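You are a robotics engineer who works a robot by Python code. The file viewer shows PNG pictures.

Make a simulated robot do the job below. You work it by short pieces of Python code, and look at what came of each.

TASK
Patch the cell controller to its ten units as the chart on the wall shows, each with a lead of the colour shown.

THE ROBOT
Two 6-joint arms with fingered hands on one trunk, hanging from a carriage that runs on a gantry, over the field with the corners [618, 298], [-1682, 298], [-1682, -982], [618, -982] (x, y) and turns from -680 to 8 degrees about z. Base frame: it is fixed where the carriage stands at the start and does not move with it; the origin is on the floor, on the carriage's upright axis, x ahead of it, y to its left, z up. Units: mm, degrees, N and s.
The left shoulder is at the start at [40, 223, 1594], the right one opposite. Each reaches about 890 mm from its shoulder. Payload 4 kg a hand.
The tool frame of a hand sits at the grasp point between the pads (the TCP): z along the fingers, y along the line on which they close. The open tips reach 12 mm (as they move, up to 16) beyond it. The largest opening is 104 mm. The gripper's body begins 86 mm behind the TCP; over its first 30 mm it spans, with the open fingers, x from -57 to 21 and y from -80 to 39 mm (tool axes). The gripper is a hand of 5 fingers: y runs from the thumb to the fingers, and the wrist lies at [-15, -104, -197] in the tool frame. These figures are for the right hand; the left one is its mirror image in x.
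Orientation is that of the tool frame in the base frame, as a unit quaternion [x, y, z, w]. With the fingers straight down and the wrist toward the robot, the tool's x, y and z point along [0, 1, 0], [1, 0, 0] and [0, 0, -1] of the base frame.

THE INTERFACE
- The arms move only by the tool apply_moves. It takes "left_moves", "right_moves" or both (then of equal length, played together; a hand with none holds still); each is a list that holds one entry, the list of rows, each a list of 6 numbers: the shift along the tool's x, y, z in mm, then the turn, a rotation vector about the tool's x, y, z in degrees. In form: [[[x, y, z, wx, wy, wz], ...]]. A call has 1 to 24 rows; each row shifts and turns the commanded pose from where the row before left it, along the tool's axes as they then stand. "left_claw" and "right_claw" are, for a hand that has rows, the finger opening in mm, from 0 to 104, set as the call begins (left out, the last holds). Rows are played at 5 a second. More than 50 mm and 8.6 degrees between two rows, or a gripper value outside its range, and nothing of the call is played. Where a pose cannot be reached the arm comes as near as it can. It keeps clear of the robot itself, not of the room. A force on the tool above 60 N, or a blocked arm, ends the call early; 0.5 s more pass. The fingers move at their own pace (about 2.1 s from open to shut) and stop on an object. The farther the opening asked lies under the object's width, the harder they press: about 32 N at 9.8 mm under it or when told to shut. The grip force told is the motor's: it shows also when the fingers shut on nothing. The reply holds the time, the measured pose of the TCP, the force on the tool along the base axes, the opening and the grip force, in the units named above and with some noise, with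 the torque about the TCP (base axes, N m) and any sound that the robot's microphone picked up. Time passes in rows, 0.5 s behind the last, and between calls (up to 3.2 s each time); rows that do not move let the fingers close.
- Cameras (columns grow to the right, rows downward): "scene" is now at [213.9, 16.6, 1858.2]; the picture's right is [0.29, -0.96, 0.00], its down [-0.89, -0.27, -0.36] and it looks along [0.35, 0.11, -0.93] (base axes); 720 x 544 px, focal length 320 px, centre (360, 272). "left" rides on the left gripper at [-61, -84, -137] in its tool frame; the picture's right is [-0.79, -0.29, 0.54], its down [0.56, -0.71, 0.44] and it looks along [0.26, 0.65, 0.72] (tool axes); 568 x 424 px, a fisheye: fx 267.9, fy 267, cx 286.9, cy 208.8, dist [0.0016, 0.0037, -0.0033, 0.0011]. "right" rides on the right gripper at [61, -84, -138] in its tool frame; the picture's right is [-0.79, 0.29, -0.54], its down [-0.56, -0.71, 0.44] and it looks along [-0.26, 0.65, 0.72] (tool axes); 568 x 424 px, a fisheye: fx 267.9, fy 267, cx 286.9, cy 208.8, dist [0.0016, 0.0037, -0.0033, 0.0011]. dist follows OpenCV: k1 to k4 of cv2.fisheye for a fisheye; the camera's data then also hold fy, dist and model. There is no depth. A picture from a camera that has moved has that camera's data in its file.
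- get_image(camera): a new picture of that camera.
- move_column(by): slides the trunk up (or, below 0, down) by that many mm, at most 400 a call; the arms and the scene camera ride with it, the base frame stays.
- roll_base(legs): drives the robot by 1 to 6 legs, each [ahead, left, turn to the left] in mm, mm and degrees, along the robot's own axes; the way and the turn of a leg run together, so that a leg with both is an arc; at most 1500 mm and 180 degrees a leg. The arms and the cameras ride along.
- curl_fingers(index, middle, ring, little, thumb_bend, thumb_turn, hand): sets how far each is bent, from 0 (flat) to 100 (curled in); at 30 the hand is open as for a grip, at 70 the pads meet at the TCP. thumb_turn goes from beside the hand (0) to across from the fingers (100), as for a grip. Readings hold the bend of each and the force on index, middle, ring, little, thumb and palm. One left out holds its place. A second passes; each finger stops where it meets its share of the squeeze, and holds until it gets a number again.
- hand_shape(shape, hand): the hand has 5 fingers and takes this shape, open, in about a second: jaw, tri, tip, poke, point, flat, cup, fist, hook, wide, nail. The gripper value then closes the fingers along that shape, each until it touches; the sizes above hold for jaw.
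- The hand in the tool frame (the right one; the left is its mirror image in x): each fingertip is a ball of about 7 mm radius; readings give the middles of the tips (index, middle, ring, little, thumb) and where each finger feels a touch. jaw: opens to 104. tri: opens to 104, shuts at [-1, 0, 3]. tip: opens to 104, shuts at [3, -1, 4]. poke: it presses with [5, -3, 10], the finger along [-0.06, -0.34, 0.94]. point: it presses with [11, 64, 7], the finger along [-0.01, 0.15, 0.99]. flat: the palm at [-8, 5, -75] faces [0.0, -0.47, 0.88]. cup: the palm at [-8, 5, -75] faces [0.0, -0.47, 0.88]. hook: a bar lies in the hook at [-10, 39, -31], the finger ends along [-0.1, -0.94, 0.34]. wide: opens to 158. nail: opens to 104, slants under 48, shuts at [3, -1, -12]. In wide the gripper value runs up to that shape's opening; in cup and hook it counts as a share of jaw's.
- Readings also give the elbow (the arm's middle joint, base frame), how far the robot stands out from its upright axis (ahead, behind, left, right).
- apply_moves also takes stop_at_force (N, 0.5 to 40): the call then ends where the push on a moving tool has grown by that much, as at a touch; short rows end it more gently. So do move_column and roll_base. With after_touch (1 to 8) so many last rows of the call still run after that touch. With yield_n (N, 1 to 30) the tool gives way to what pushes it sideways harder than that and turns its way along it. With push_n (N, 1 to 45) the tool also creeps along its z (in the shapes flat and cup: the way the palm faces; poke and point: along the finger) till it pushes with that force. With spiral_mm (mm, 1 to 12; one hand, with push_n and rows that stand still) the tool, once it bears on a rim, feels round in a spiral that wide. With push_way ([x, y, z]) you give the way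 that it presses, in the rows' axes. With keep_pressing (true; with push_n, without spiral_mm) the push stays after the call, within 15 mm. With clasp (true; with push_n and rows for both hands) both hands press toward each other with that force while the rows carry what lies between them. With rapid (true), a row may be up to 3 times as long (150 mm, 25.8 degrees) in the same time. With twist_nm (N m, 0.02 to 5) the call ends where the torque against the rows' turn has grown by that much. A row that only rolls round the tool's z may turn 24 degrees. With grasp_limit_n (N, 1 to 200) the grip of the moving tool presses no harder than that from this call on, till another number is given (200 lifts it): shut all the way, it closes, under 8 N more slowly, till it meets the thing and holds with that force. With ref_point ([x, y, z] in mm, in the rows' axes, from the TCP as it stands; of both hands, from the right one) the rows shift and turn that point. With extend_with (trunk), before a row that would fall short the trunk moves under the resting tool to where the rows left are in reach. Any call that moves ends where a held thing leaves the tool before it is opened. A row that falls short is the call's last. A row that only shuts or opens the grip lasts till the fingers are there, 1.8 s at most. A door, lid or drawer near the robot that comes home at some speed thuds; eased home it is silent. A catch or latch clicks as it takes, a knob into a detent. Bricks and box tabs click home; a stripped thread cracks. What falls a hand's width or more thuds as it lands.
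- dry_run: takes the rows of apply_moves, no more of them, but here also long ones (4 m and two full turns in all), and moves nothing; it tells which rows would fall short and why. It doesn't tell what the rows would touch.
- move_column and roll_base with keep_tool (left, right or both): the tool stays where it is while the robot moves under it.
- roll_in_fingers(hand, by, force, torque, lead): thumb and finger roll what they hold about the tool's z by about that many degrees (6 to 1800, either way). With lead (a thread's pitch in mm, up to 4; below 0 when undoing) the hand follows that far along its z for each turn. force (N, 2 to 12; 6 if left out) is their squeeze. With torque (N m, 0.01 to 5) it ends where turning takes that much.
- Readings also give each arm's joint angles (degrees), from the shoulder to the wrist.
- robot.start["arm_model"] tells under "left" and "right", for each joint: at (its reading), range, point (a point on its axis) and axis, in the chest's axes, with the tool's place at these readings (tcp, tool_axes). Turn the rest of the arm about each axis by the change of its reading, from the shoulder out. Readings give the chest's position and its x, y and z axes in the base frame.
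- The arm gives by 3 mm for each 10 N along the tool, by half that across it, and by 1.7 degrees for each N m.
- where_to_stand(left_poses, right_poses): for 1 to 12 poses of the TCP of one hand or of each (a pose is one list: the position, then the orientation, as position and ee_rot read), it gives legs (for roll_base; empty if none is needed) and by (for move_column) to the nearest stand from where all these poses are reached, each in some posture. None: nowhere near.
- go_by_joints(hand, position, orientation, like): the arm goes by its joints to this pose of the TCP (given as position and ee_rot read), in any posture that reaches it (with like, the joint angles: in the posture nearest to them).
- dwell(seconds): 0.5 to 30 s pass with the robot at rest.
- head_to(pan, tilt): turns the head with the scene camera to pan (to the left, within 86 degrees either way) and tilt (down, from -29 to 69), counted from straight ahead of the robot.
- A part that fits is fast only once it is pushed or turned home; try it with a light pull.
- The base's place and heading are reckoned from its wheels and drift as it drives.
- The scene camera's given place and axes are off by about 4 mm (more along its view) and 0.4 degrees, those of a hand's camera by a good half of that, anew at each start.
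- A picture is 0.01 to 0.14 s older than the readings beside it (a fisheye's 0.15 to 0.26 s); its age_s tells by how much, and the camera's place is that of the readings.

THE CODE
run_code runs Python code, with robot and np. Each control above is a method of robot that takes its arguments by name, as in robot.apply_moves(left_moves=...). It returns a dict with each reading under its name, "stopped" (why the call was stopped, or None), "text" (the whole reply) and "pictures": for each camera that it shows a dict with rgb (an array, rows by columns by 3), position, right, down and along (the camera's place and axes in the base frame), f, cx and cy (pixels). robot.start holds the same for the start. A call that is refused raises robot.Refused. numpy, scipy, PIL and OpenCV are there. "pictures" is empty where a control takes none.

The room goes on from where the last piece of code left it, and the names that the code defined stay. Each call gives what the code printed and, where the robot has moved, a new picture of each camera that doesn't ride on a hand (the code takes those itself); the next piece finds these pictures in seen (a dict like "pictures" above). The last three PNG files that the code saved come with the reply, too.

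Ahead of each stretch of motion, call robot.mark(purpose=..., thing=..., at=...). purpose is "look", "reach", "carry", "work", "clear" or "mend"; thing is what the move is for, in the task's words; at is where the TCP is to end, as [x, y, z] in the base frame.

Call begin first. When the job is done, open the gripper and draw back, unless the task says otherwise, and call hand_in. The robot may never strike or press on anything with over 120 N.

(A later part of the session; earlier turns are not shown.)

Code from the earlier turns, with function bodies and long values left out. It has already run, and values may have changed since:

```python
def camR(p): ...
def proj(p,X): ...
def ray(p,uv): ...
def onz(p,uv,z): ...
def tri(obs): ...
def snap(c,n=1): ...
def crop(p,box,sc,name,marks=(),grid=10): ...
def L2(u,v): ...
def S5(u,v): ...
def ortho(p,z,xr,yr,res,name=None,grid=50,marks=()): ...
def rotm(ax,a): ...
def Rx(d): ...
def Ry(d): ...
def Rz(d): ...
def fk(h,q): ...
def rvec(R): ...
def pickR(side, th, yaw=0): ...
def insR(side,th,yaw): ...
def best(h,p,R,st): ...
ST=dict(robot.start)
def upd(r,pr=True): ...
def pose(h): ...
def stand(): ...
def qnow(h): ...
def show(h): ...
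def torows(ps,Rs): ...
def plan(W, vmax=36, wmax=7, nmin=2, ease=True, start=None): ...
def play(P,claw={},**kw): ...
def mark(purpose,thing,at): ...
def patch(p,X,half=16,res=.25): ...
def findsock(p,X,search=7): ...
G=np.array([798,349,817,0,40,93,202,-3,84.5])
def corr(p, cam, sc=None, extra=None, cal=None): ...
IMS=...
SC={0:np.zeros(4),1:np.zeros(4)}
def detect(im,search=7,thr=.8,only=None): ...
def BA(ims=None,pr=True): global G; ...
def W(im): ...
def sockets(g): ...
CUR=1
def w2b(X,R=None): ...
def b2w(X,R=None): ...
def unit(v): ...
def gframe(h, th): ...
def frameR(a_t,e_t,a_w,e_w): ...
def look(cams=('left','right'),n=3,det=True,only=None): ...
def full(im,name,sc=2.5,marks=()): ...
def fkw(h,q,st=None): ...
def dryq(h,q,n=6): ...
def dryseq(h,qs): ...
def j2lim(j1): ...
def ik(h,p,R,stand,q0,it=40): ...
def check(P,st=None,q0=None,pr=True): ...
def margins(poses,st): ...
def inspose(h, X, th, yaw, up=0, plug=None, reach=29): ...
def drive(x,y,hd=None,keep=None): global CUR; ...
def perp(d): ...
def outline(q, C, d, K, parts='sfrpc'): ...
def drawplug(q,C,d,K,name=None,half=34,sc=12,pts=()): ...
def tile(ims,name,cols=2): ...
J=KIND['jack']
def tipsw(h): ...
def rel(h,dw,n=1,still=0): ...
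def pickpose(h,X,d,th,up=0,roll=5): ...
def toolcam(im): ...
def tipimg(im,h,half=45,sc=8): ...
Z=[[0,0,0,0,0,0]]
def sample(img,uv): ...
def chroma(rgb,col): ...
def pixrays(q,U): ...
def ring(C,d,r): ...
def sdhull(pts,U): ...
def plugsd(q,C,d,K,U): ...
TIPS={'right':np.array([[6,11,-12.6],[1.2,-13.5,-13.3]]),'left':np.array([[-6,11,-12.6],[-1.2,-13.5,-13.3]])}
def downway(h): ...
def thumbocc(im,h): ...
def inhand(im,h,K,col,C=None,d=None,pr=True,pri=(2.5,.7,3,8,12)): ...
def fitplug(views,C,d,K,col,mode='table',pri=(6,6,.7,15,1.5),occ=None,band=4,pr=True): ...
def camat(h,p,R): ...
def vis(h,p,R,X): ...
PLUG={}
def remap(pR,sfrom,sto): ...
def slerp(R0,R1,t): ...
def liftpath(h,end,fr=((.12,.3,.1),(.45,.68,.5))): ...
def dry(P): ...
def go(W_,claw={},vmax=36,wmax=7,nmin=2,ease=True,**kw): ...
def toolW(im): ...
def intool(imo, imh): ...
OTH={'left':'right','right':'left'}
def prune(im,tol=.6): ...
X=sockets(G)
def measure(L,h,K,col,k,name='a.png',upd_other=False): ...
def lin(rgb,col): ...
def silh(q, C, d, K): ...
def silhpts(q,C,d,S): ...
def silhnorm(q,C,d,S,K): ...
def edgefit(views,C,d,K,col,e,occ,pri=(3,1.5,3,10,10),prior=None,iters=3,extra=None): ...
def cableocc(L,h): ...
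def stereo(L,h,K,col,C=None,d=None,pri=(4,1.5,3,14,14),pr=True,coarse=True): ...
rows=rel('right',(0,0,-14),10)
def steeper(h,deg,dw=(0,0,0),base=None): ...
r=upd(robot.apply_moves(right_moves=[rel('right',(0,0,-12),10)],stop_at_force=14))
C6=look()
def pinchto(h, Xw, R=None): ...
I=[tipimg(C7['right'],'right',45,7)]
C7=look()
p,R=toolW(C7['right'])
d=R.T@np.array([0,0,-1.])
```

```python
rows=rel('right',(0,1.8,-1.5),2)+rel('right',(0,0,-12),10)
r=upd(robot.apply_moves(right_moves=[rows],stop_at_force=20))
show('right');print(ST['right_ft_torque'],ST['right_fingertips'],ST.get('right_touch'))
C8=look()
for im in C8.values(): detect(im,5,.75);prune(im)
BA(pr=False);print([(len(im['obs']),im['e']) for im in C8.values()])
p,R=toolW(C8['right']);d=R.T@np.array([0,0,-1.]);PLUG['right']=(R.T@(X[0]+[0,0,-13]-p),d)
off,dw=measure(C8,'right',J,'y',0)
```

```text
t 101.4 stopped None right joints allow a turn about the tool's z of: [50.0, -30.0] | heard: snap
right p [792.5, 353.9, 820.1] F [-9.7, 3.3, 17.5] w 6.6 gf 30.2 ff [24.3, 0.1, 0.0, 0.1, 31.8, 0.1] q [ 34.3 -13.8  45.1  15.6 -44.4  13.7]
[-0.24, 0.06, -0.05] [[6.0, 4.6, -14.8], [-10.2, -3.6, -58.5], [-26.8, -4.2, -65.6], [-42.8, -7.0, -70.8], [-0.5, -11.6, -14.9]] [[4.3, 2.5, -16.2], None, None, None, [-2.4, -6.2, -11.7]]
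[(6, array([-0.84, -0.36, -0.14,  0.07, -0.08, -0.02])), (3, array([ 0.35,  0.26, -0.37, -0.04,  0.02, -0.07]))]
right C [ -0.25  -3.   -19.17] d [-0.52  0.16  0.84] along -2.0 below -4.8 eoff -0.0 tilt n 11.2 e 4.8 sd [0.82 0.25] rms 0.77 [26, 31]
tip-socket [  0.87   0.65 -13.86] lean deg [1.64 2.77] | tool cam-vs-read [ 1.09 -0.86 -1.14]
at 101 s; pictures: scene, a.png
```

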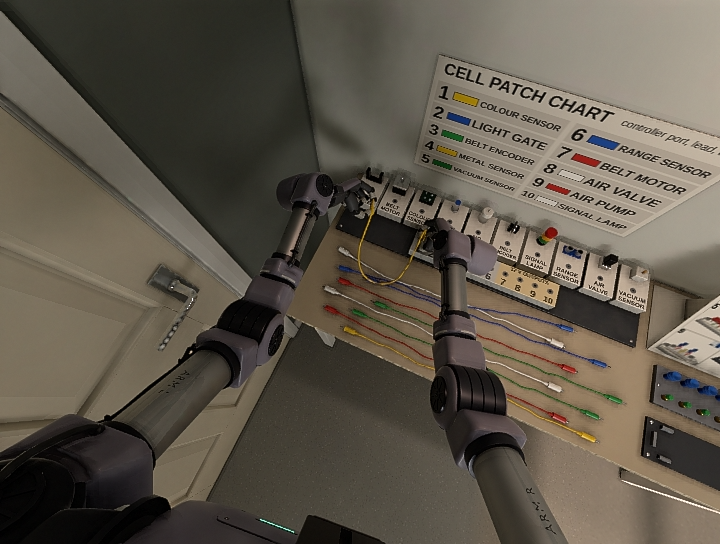

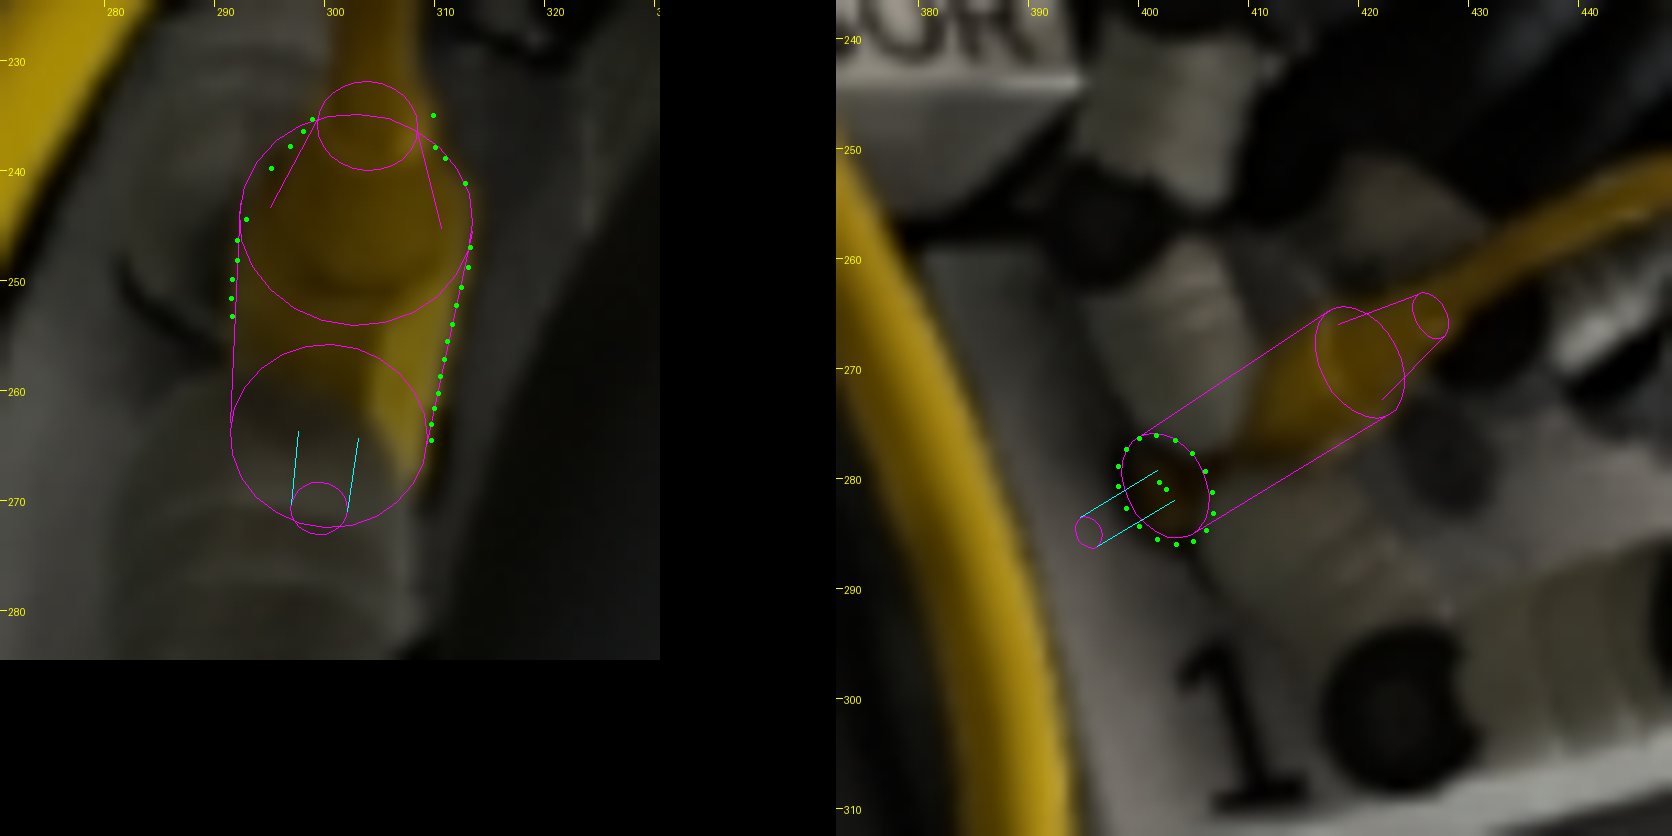

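```python
r=upd(robot.apply_moves(right_moves=[rel('right',(0,0,5.5),3,2)]))
show('right');print(ST.get('right_mean force'))
r=upd(robot.apply_moves(right_moves=[rel('right',(0,0,1.5),2,2)]))
show('right');print(ST.get('right_mean force'))
```

```text
t 102.5 stopped None right joints allow a turn about the tool's z of: [50.0, -30.0]
right p [791.0, 353.5, 820.6] F [-1.4, 5.1, 4.1] w 4.0 gf 29.6 ff [21.6, 0.0, 0.0, 0.0, 24.1, 0.1] q [ 33.8 -13.9  46.2  15.3 -45.2  14.1]
[-1.88, 5.29, 4.38]
t 103.4 stopped None right joints allow a turn about the tool's z of: [50.0, -30.0]
right p [790.9, 353.5, 820.8] F [-4.9, 4.9, 5.2] w 3.9 gf 29.8 ff [21.0, 0.1, 0.0, 0.1, 25.2, 0.0] q [ 34.  -13.9  46.   15.4 -45.2  14. ]
[-4.29, 5.01, 4.8]
at 103 s; pictures: scene
```

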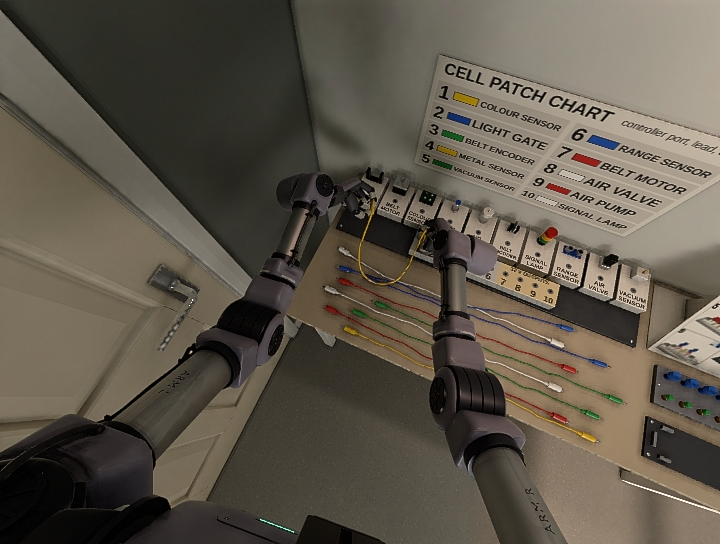

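```python
def upway(h): return [-v for v in downway(h)]
r=upd(robot.apply_moves(right_moves=[Z*5],push_n=3,push_way=upway('right')))
show('right');print(ST.get('right_mean force'));print([l for l in r['text'].split('\n') if 'push' in l])
```

```text
t 104.9 stopped None right joints allow a turn about the tool's z of: [50.0, -30.0]
right p [785.3, 356.3, 825.4] F [-12.2, 6.4, 1.1] w 0.1 gf 30.0 ff [4.3, 2.1, 0.0, 0.1, 33.6, 0.0] q [ 32.7 -14.3  48.9  14.5 -47.   14.8]
[-5.27, 5.75, 0.33]
[]
at 105 s; pictures: scene
```

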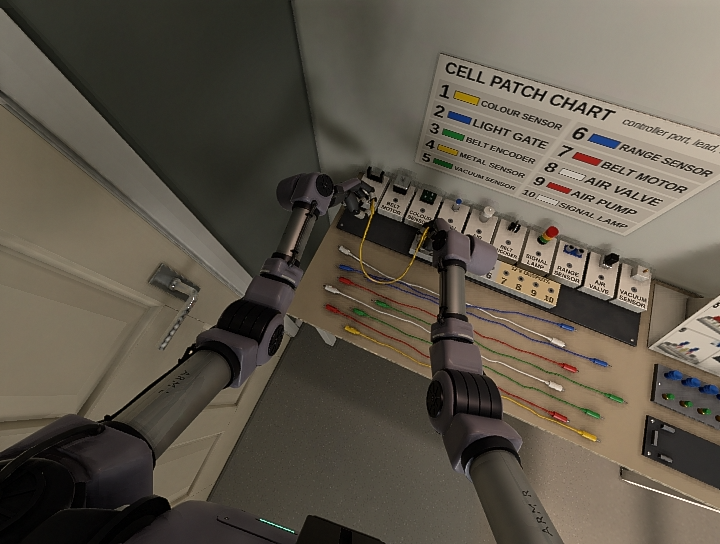

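```python
mark('clear','port 1',pose('right')[0])
r=upd(robot.apply_moves(right_moves=[Z*3],right_claw=24))
show('right');show('left')
C9=look()
for im in C9.values(): detect(im,5,.75);prune(im)
BA(pr=False)
def seated(L,k,K,col,cams=('left','right'),name='a.png'):
    Xs=sockets(G)[k];vs=[W(L[c]) for c in cams]
    C,d,E,sd,rms=edgefit(vs,Xs+[0,0,15],np.array([0,0,-1.]),K,col,np.array([1.,0,0]),[thumbocc(L[c],c) if c!='scene' else None for c in cams],pri=(3,.4,.4,2,2))
    print('front face - socket',C+15*d-Xs,'lean',np.degrees(d[:2]),'rms %.2f'%rms,[len(e) for e in E])
    tile([drawplug(v,C,d,K,half=32,sc=11,pts=e) for v,e in zip(vs,E)],name)
seated(C9,0,J,'y')
```

```text
t 106.7 stopped None right joints allow a turn about the tool's z of: [10.0, -30.0]
right p [787.8, 353.0, 825.8] F [0.4, -0.3, 0.0] w 25.5 gf 0.0 ff [0.1, 0.0, 0.0, 0.0, 0.0, 0.0] q [ 32.9 -14.2  48.7  14.6 -47.1  14.8]
left p [787.6, 488.3, 889.7] F [-0.7, -0.4, -0.1] w 4.6 gf 5.4 ff [6.0, 0.1, 0.1, 0.0, 5.7, 0.0] q [ 33.1  -0.5  59.9  40.3 -60.3  10.8]
front face - socket [-0.01 -0.06  0.92] lean [0.09 1.01] rms 0.68 [40, 38]
at 107 s; pictures: scene, a.png
```

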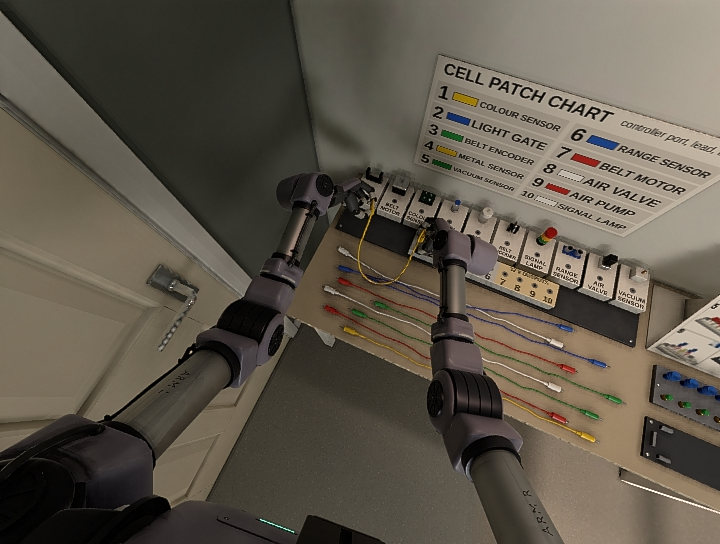

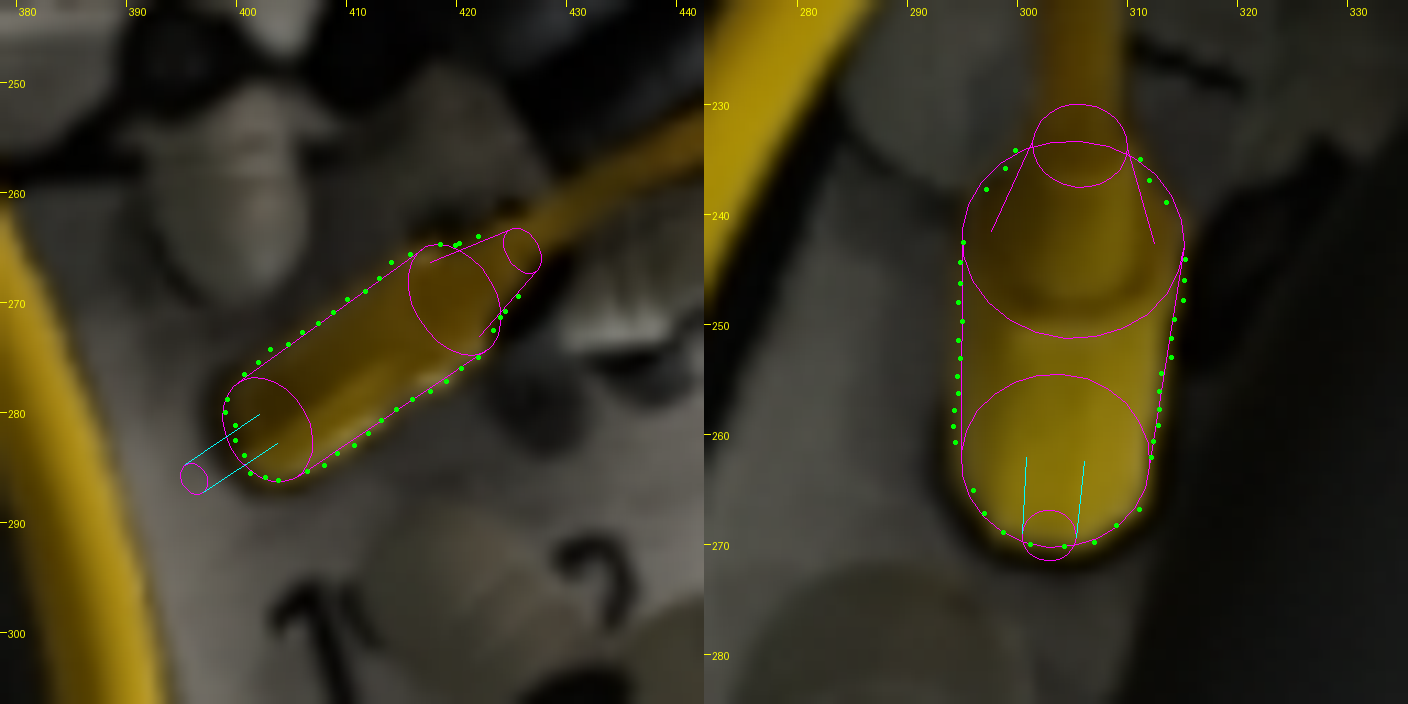

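```python
def centre_on(L,h,k,height,below=1.2,steep=0):
    # base-frame target that puts the closed pinch on the standing plug; from the camera-based tool pose
    pw,Rw=toolW(L[h]);c,a,e=gframe(h,46)
    n=Rw@np.cross(a,e);n[2]=0;n=unit(n);n=n if n@Rw[:,2]>0 else -n
    want=sockets(G)[k]+[0,0,height]-below*n;dw=want-(pw+Rw@c)
    print('shift',dw)
    return steeper(h,steep,dw)
tg=centre_on(C9,'right',0,22)
mark('work','port 1',tg[0])
go({'right':[tg]},vmax=6)
upd(robot.apply_moves(right_moves=[Z*4],right_claw=0,grasp_limit_n=10));show('right');print(ST['right_touch'],ST['right_fingertips'])
Ca=look(('right',),det=False)
r=upd(robot.apply_moves(right_moves=[Z*5],push_n=3,push_way=upway('right')))
show('right');print(ST.get('right_mean force'),ST['right_touch'],ST['right_fingertips'])
Cb=look(('right',),det=False)
tile([tipimg(Ca['right'],'right',45,7),tipimg(Cb['right'],'right',45,7)],'a.png')
```

```text
shift [ 3.98 -7.9   2.92]
 chk right rows 4 err 0.0 margin 1.8 dq 0 minq6 47 [ 33.26 -13.51  48.86  15.34 -47.83  14.53]
t 107.8 stopped None right joints allow a turn about the tool's z of: [50.0, -30.0]
t 109.9 stopped None right joints allow a turn about the tool's z of: [50.0, -30.0]
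right p [795.0, 344.0, 832.7] F [0.1, -0.2, -0.5] w 4.5 gf 4.9 ff [3.7, 0.1, 0.0, 0.0, 4.0, 0.0] q [ 33.8 -13.1  48.8  15.4 -48.1  14.4]
[[5.4, 2.6, -7.5], None, None, None, [2.8, -9.5, -7.0]] [[6.6, 7.5, -11.5], [-10.1, -2.6, -54.9], [-27.0, -6.4, -63.2], [-42.6, -8.7, -67.7], [-0.6, -13.5, -13.1]]
t 111.4 stopped None right joints allow a turn about the tool's z of: [50.0, -30.0]
right p [796.0, 342.6, 834.5] F [0.6, 1.3, -3.3] w 3.6 gf 8.3 ff [4.8, 0.1, 0.1, 0.0, 4.2, 0.1] q [ 33.4 -13.3  49.8  15.  -48.8  14.7]
[0.3, -0.1, -2.19] [[5.9, 2.1, -6.1], None, None, None, [3.1, -8.6, -5.8]] [[5.9, 7.3, -10.8], [-10.0, -2.2, -56.5], [-27.4, -4.6, -65.6], [-42.2, -7.1, -69.0], [-0.6, -13.5, -13.1]]
at 111 s; pictures: scene, a.png
```

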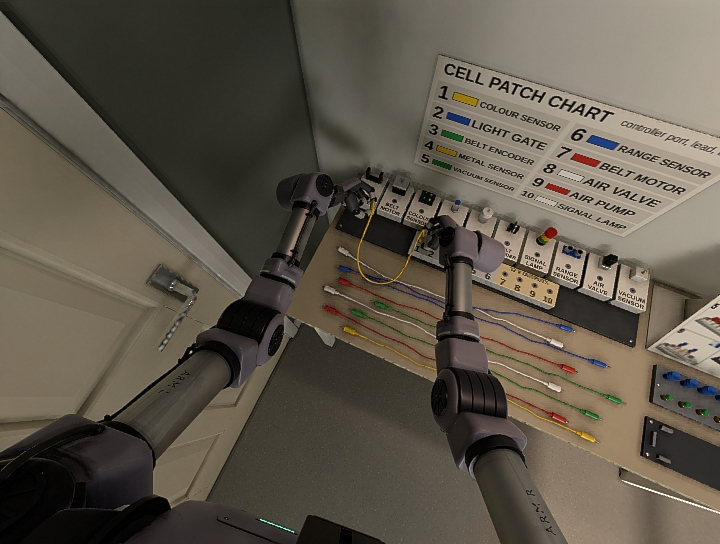

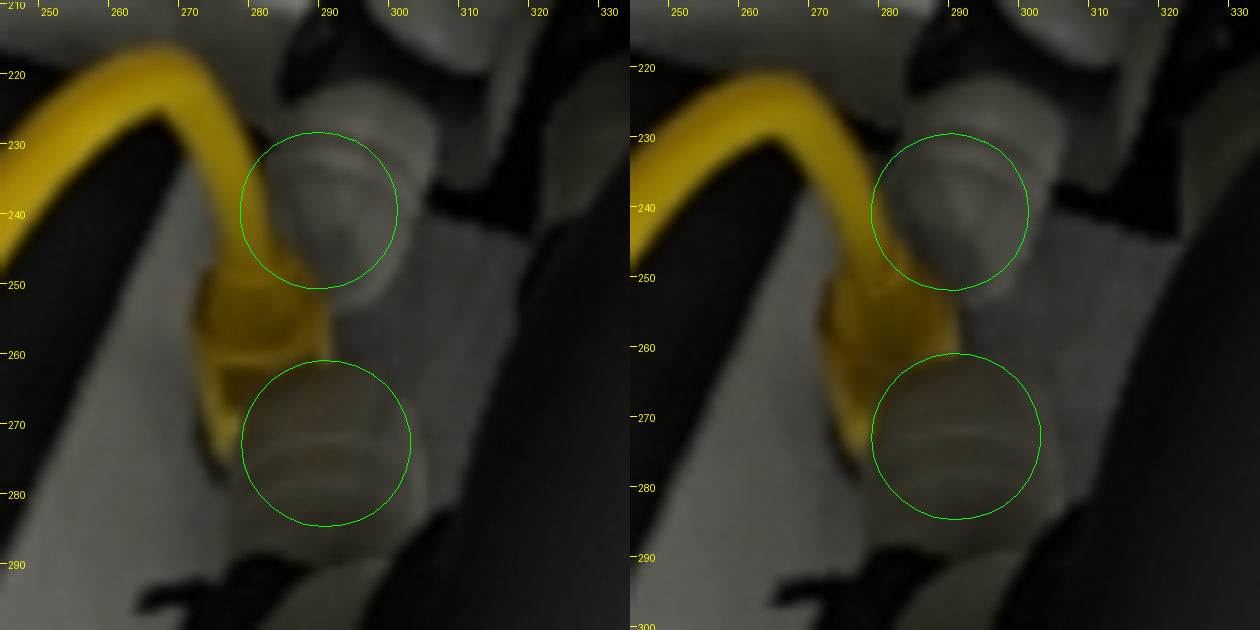

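```python
C,d,_=stereo(C9,'left',J,'y');PLUG['left']=(C+29*d,d)
def inspose2(h,X,yaw,up,plug,steep=0):
    p,R=inspose(h,X,46,yaw,up,plug)
    if steep:
        c=p+R@TIPS[h].mean(0);e=R@gframe(h,46)[2];e[2]=0;M=rotm(unit(e),np.radians(steep))
        if (M@R)[2,2]>R[2,2]: M=M.T
        p,R=c+M@(p-c),M@R
    return p,R
X=sockets(G)
for st in[stand(),(200,291,1354,0),(200,250,1354,0),(230,250,1354,0),(230,220,1354,0),(200,220,1354,0),(260,220,1354,0)]:
    print(np.array(st),[margins([('left',*inspose2('left',X[12],yaw,u,PLUG['left'],s)) for u,s in((50,0),(5,0),(-14,13))],st).round(1) for yaw in(25,35)])
```

```text
left C [-1.17 -2.36 -4.97] d [0.76 0.16 0.63] along 6.2 below 4.2 eoff 0.2 tilt n -6.7 e 1.5 sd [0.21 0.42] rms 0.83 [20, 44]
[ 152.5  291.5 1354.7    7.2] [array([  0.3,  -9.2, -11. ]), array([  0.4,  -9.8, -42.1])]
[ 200  291 1354    0] [array([0.9, 2.6, 1.5]), array([-2.9, -0.8, -0.6])]
[ 200  250 1354    0] [array([5.3, 6.6, 4.9]), array([1.3, 2.8, 2.3])]
[ 230  250 1354    0] [array([3. , 4.2, 2.1]), array([-1.4,  0.2, -0.6])]
[ 230  220 1354    0] [array([6.8, 7.6, 5.2]), array([2.3, 3.4, 2.2])]
[ 200  220 1354    0] [array([8.8, 9.8, 7.7]), array([4.6, 5.7, 4.9])]
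[ 260  220 1354    0] [array([4.9, 5.6, 2.9]), array([ 0.6,  1.7, -0.3])]
at 111 s; pictures: none, as the robot has not moved
```

```python
st2=(205,235,stand()[2],0.)
c,a,e=gframe('right',46);NOM={h:(gframe(h,46)[0]+33*gframe(h,46)[1],gframe(h,46)[1]) for h in('left','right')}
oR=inspose('right',(835,235,865),46,5,0,NOM['right']);print(vis('right',*oR,X[12]+[0,0,15]))
eR=remap(oR,st2,stand());eL=remap(inspose2('left',(862,395,885),26,0,PLUG['left']),st2,stand())
print(eR[0],eL[0])
mark('clear','port 1',eR[0])
upd(robot.apply_moves(right_moves=[Z*1],right_claw=22))
pR,RR=pose('right');pL,RL=pose('left')
go({'right':[(pR+[2,-16,12],RR),(eR[0]+[0,-6,0],eR[1])],'left':[(pL+.3*(eL[0]-pL),slerp(RL,eL[1],.3)),eL]},vmax=18,wmax=5)
mark('carry','yellow lead',inspose2('left',X[12],26,6,PLUG['left'])[0])
drive(st2[0],st2[1],st2[3])
show('left');show('right')
D1=look(('left','right','scene'),det=False)
for im in D1.values(): detect(im,7,.8);prune(im)
BA(pr=False);print(SC[CUR],[(len(im['obs']),im['e']) for im in D1.values()])
off,dw=measure(D1,'left',J,'y',12)
full(D1['left'],'b.png',2);full(D1['right'],'c.png',2)
```

```text
(79.89326476230963, array([184.02, 228.69]), np.float64(295.40172124695937))
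[776.05 376.3  886.05] [786.63 530.93 909.57]
t 113.1 stopped None right joints allow a turn about the tool's z of: [50.0, -30.0]
 chk right rows 9 err 0.0 margin -1.8 dq 3 minq6 49 [ 26.3  -15.85  66.94  18.94 -54.84  18.1 ]
 chk left rows 9 err 0.0 margin 7.0 dq 6 minq6 47 [ 19.82  -5.27  78.3   10.98 -47.09  51.37]
DRY {'right hand would fall short': "row 8, 9 (row 8: the arm would meet the robot's body; short by 5.0 mm and 1.0 degrees; the last pose is in reach with the trunk moved by -50.0 mm; with extend_with the robot looks for a place from which the rows are in reach)"}
Traceback (most recent call last):
  File "code58", line 10, in <module>
    go({'right':[(pR+[2,-16,12],RR),(eR[0]+[0,-6,0],eR[1])],'left':[(pL+.3*(eL[0]-pL),slerp(RL,eL[1],.3)),eL]},vmax=18,wmax=5)
    ~~^^^^^^^^^^^^^^^^^^^^^^^^^^^^^^^^^^^^^^^^^^^^^^^^^^^^^^^^^^^^^^^^^^^^^^^^^^^^^^^^^^^^^^^^^^^^^^^^^^^^^^^^^^^^^^^^^^^^^^^^
  File "code42", line 13, in go
    if not dry(P): raise RuntimeError('unreachable')
                   ^^^^^^^^^^^^^^^^^^^^^^^^^^^^^^^^^
RuntimeError: unreachable
at 113 s; pictures: scene
```

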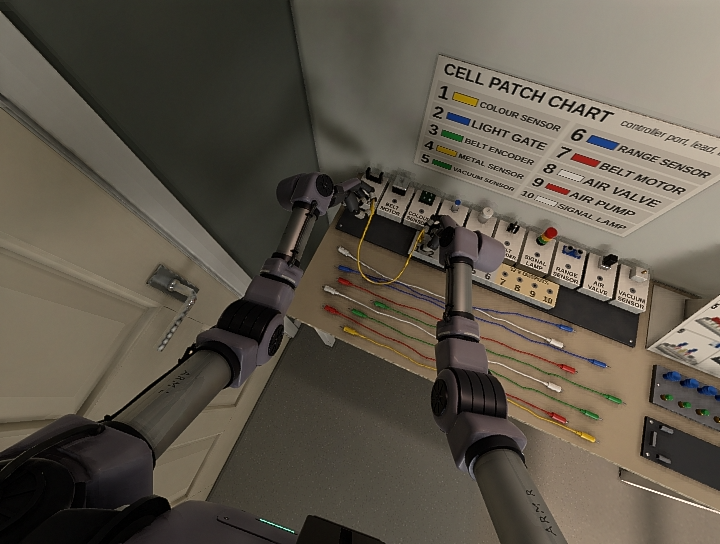

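```python
oR=inspose('right',(845,172,862),46,5,0,NOM['right']);print(vis('right',*oR,X[12]+[0,0,15]))
eR=remap(oR,st2,stand());print(eR[0])
mark('clear','port 1',eR[0])
pR,RR=pose('right');pL,RL=pose('left')
go({'right':[(pR+[2,-16,12],RR),eR],'left':[(pL+.3*(eL[0]-pL),slerp(RL,eL[1],.3)),eL]},vmax=18,wmax=5)
mark('carry','yellow lead',inspose2('left',X[12],26,6,PLUG['left'])[0])
drive(st2[0],st2[1],st2[3])
show('left');show('right')
D1=look(('left','right','scene'),det=False)
for im in D1.values(): detect(im,7,.8);prune(im)
BA(pr=False);print(SC[CUR],[(len(im['obs']),im['e']) for im in D1.values()])
off,dw=measure(D1,'left',J,'y',12)
full(D1['left'],'b.png',2);full(D1['right'],'c.png',2)
```

```text
(124.71222942691297, array([139.04, 229.58]), np.float64(331.9190382069941))
[793.83 315.13 883.05]
 chk right rows 9 err 0.0 margin 3.0 dq 3 minq6 49 [ 27.68  -8.96  66.55  26.67 -56.68  15.82]
 chk left rows 9 err 0.0 margin 7.0 dq 6 minq6 47 [ 19.82  -5.27  78.3   10.98 -47.09  51.37]
t 115.4 stopped None left joints allow a turn about the tool's z of: [90.0, -110.0] | right joints allow a turn about the tool's z of: [80.0, -50.0]
t 116.9 stopped None 
stand [ 204.5   235.9  1354.7    -0.17]
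left p [862.9, 389.0, 909.8] F [-0.7, 0.1, -0.3] w 4.5 gf 5.4 ff [5.7, 0.0, 0.0, 0.0, 5.5, 0.0] q [ 19.5  -5.7  78.6  10.5 -47.   51.5]
right p [844.1, 173.7, 881.5] F [0.0, -0.1, 0.4] w 23.0 gf 0.0 ff [0.0, 0.0, 0.1, 0.1, 0.0, 0.1] q [ 27.6  -8.6  66.7  27.4 -56.6  15.3]
[ 1.25  0.51 -0.01  0.13] [(3, array([-0.28,  0.27, -0.12, -0.06, -0.03,  0.01])), (9, array([ 0.18, -0.28,  0.23,  0.03,  0.04, -0.04])), (11, array([ 0.03,  0.03, -0.04, -0.01,  0.02,  0.06]))]
left C [-1.6  -1.44 -4.23] d [0.72 0.19 0.66] along 6.7 below 4.3 eoff 0.9 tilt n -4.5 e 3.6 sd [0.34 0.32] rms 0.81 [21, 42]
tip-socket [-23.44  15.37  65.43] lean deg [ 2.85 -1.12] | tool cam-vs-read [-0.12 -1.63  0.39]
at 117 s; pictures: scene, a.png, b.png, c.png
```

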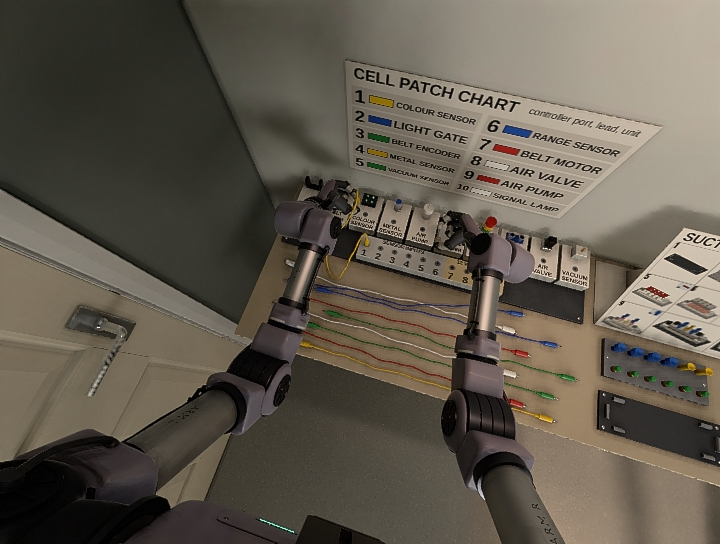

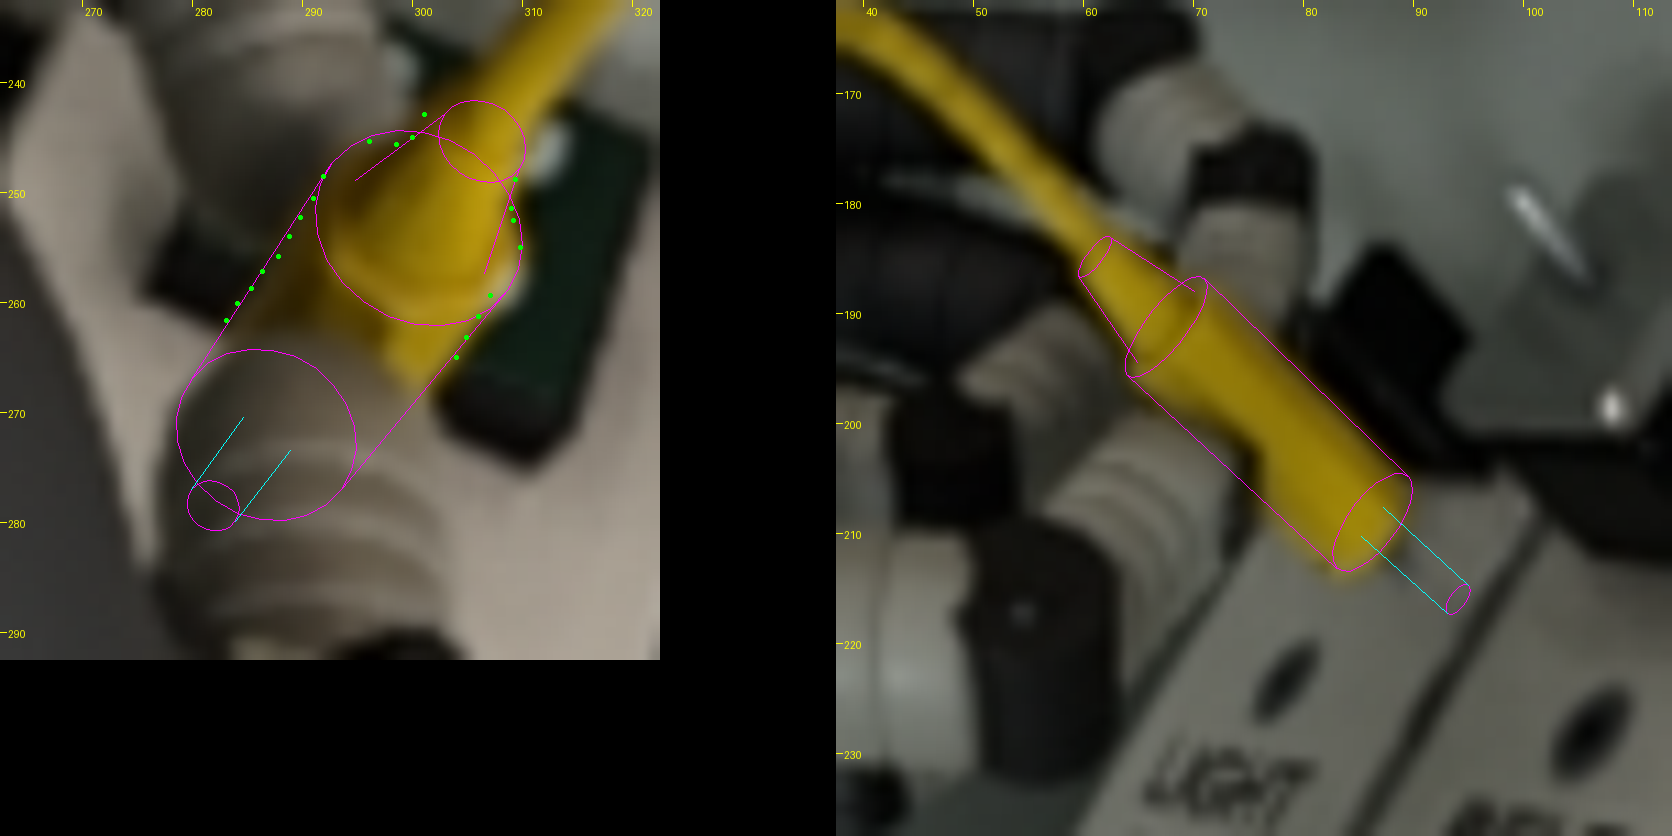

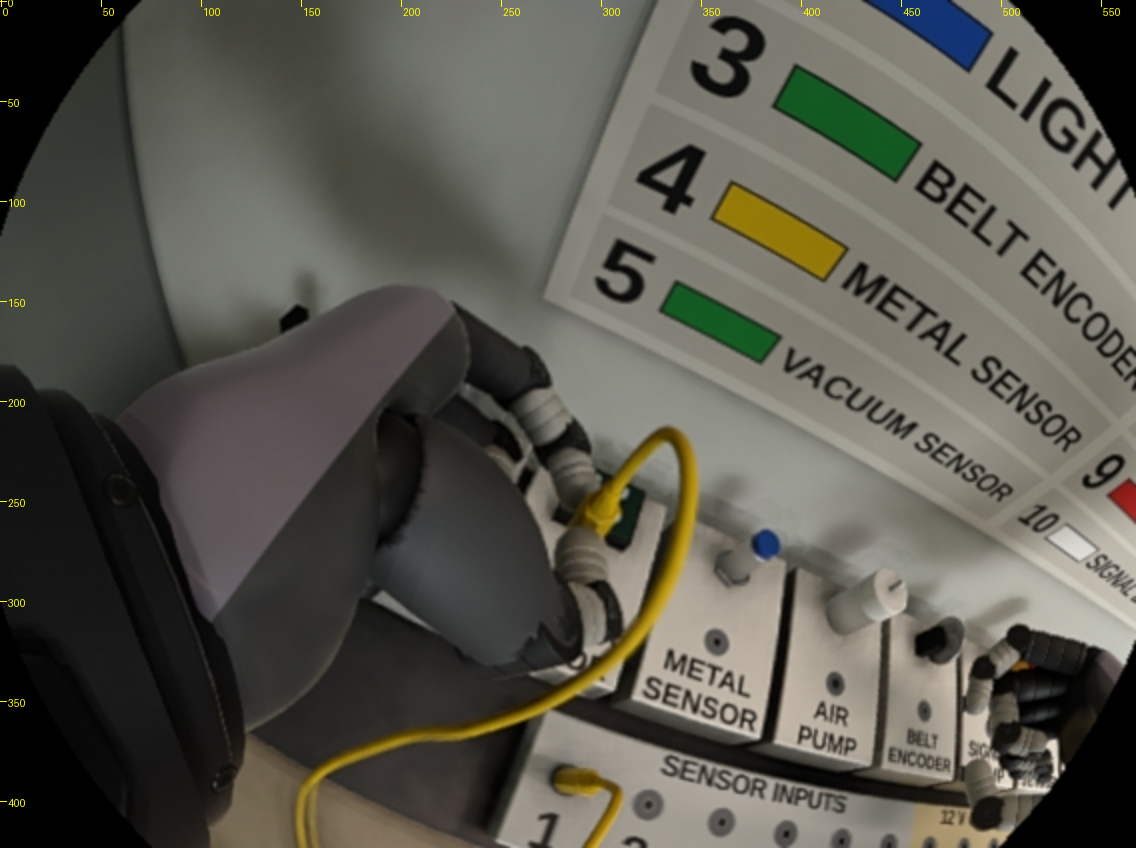

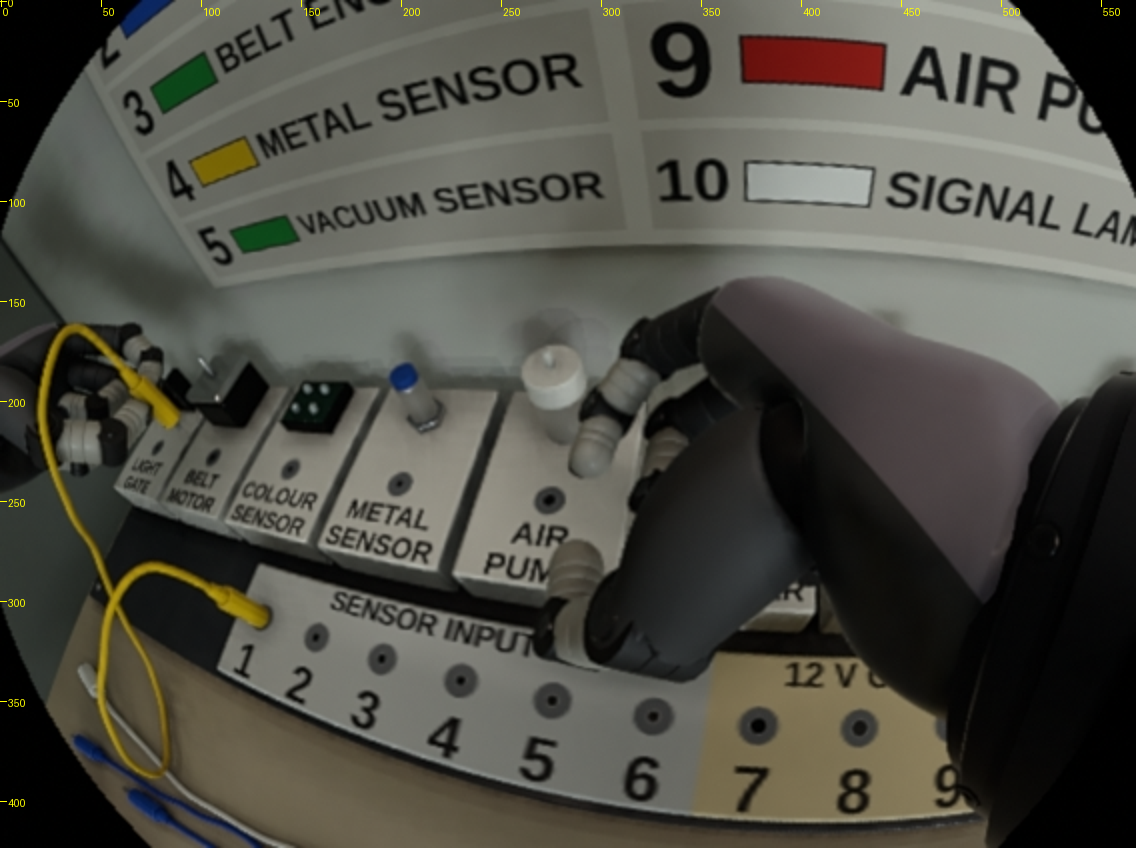

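```python
def tipocc(q,T,C):
    pts=[]
    for t,r,o in zip(T,(8.,9.),(np.array([0,12,-10.]),np.array([0,-14,-10.]))):
        if np.linalg.norm(t-q['position'])<np.linalg.norm(C-q['position'])+4:
            v=unit(t-q['position']);pts.append(np.concatenate([proj(q,ring(t+oo,v,r)) for oo in(np.zeros(3),o,np.array([0,0,3.]))]))
    return (lambda U: np.any([sdhull(p,U)<1. for p in pts],0)) if pts else None
def stereo(L,h,K,col,C=None,d=None,pri=(4,1.5,3,14,14),pr=True,coarse=True):
    c,a,e=gframe(h,46);T=L[h]['tips'][h][[0,4]];m=T.mean(0)
    n=np.cross(a,e);n=n if n[2]>0 else -n
    C=m+4*a+2.5*n if C is None else C;d=a if d is None else d
    vo=intool(L[OTH[h]],L[h]);vs=[toolcam(L[h]),vo];oc=[thumbocc(L[h],h),tipocc(vo,T,C)]
    if coarse: C,d=fitplug(vs,C,d,K,col,mode=e,pri=pri,occ=oc,pr=False)
    C,d,E,sd,rms=edgefit(vs,C,d,K,col,e,oc)
    o=m-C;o-=np.dot(o,d)*d
    if pr: print(h,'C',C,'d',d,'along %.1f'%np.dot(C-m,d),'below %.1f'%(-o@n),'eoff %.1f'%(-o@e),'tilt n %.1f e %.1f'%(np.degrees(np.arcsin(d@n)),np.degrees(np.arcsin(d@e))),'sd',sd,'rms %.2f'%rms,[len(x) for x in E])
    return C,d,[drawplug(v,C,d,K,half=30,sc=11,pts=p) for v,p in zip(vs,E)]
off,dw=measure(D1,'left',J,'y',12)
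X=sockets(G)
tg=inspose2('left',X[12],26,7,PLUG['left'])
go({'left':[inspose2('left',X[12]+[-3,2,0],26,28,PLUG['left']),tg]},vmax=16,wmax=4)
def relook(cams=('left','right')):
    L=look(cams,det=False)
    for im in L.values(): detect(im,5,.8,[k for k in range(20) if k not in FILLED]);prune(im)
    BA([im for im in IMS if im['obs']][-40:] if False else [im for im in IMS if im['obs'] or any(im is x for x in L.values())],pr=False)
    print([(len(im['obs']),np.round(im['e'],2).tolist()) for im in L.values()]);return L
FILLED={0}
D2=relook();show('left')
off,dw=measure(D2,'left',J,'y',12)
```

```text
left C [-1.54 -1.46 -4.32] d [0.73 0.19 0.66] along 6.7 below 4.3 eoff 0.9 tilt n -4.6 e 3.5 sd [0.35 0.33] rms 0.71 [21, 36]
tip-socket [-23.57  15.51  65.44] lean deg [ 2.75 -1.01] | tool cam-vs-read [-0.12 -1.63  0.39]
 chk left rows 7 err 0.0 margin 6.5 dq 4 minq6 37 [ 26.83  -6.78  58.12   9.43 -36.57  50.78]
t 119.2 stopped None left joints allow a turn about the tool's z of: [50.0, -70.0]
[(3, [0.45, -0.0, -0.47, -0.05, 0.12, -0.06]), (8, [0.01, -0.23, 0.28, 0.01, 0.06, -0.04])]
left p [887.2, 370.4, 849.4] F [-0.4, 0.0, -0.1] w 4.9 gf 6.0 ff [5.3, 0.0, 0.0, 0.0, 5.0, 0.0] q [ 26.6  -6.8  58.2   9.9 -36.   50.3]
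left C [-1.98 -3.1  -5.8 ] d [0.73 0.21 0.66] along 5.1 below 4.3 eoff 0.0 tilt n -5.0 e 4.9 sd [0.38 0.33] rms 0.66 [23, 32]
tip-socket [-0.55 -1.99  8.2 ] lean deg [1.49 0.72] | tool cam-vs-read [-0.05 -1.14  1.81]
at 119 s; pictures: scene, a.png
```

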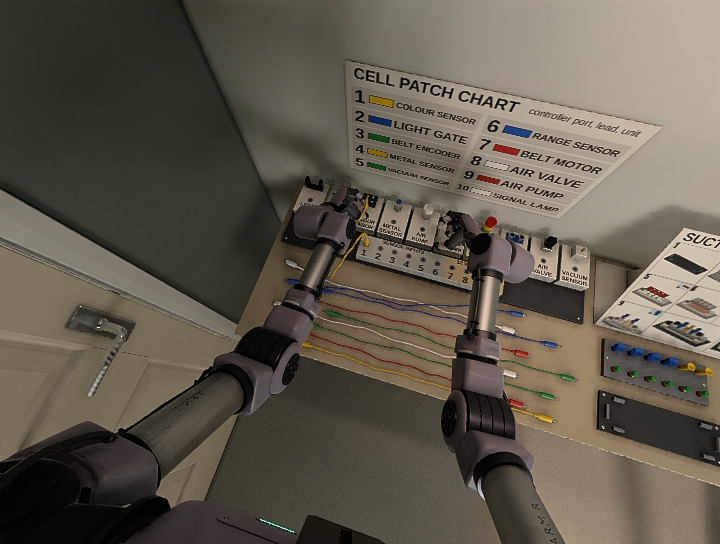

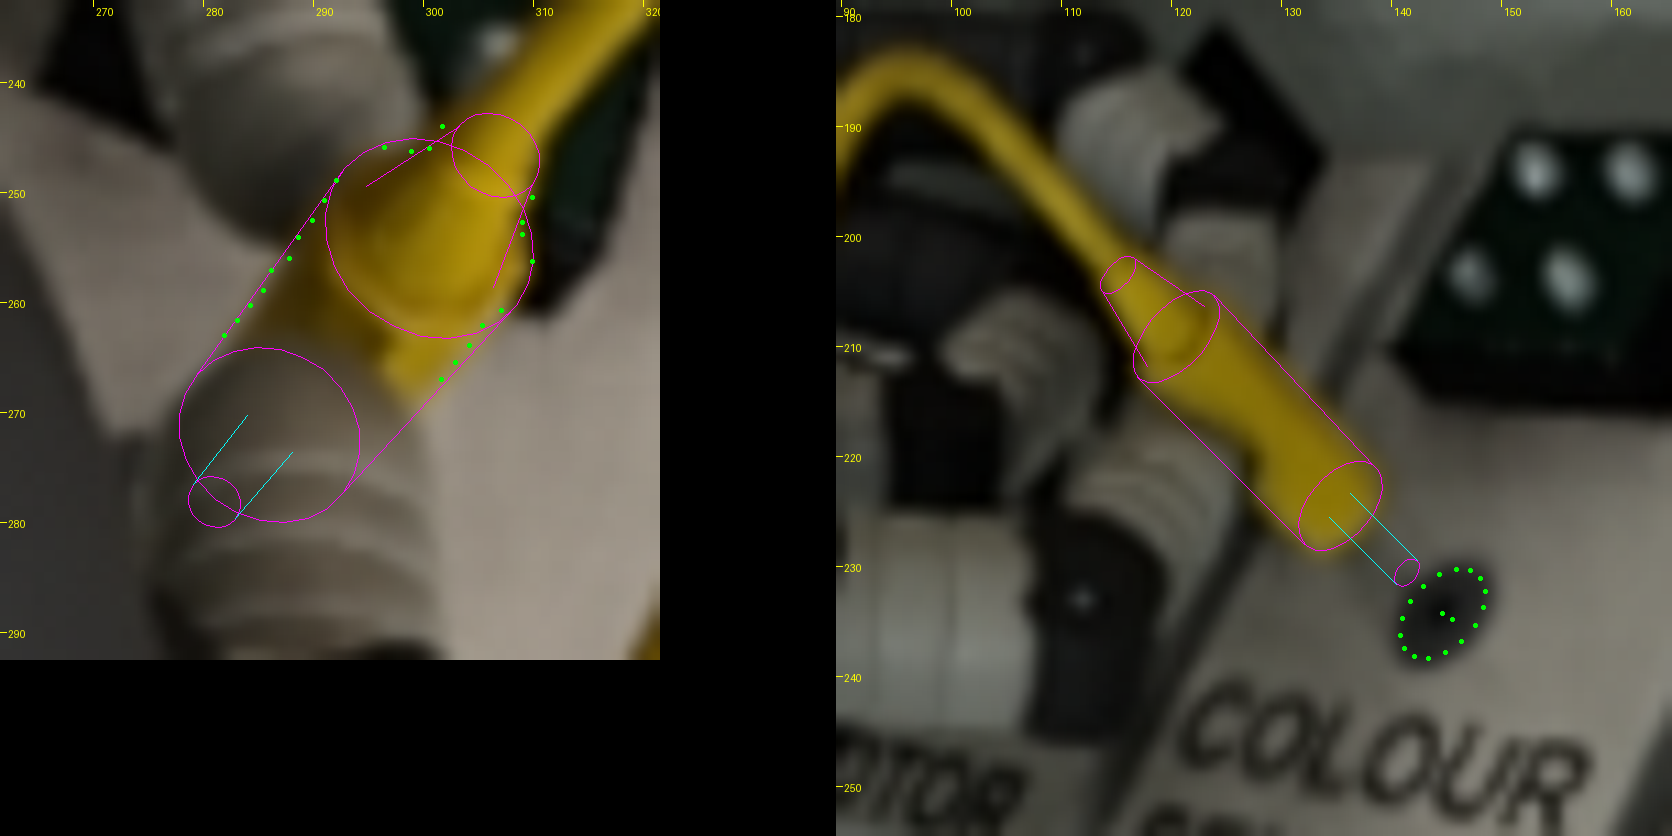

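```python
mark('work','colour sensor',pose('left')[0]+[0,0,-22])
r=upd(robot.apply_moves(left_moves=[rel('left',(.55,2,-5.5),3)]))
D3=relook();show('left')
off,dw=measure(D3,'left',J,'y',12)
```

```text
t 120.1 stopped None left joints allow a turn about the tool's z of: [30.0, -70.0]
[(3, [0.03, -0.03, -0.32, -0.04, 0.06, -0.05]), (8, [0.03, -0.22, 0.12, 0.03, 0.04, -0.05])]
left p [886.7, 372.6, 845.6] F [0.4, 0.4, 0.1] w 4.9 gf 5.4 ff [5.2, 0.0, 0.1, 0.0, 5.0, 0.0] q [ 27.   -6.4  56.6  10.6 -34.9  49.8]
left C [-1.73 -2.86 -5.54] d [0.72 0.22 0.65] along 5.5 below 4.4 eoff 0.1 tilt n -5.1 e 5.3 sd [0.42 0.37] rms 0.70 [21, 32]
tip-socket [ 0.49 -0.09  3.24] lean deg [1.87 1.07] | tool cam-vs-read [ 1.15 -1.74  1.  ]
at 120 s; pictures: scene, a.png
```

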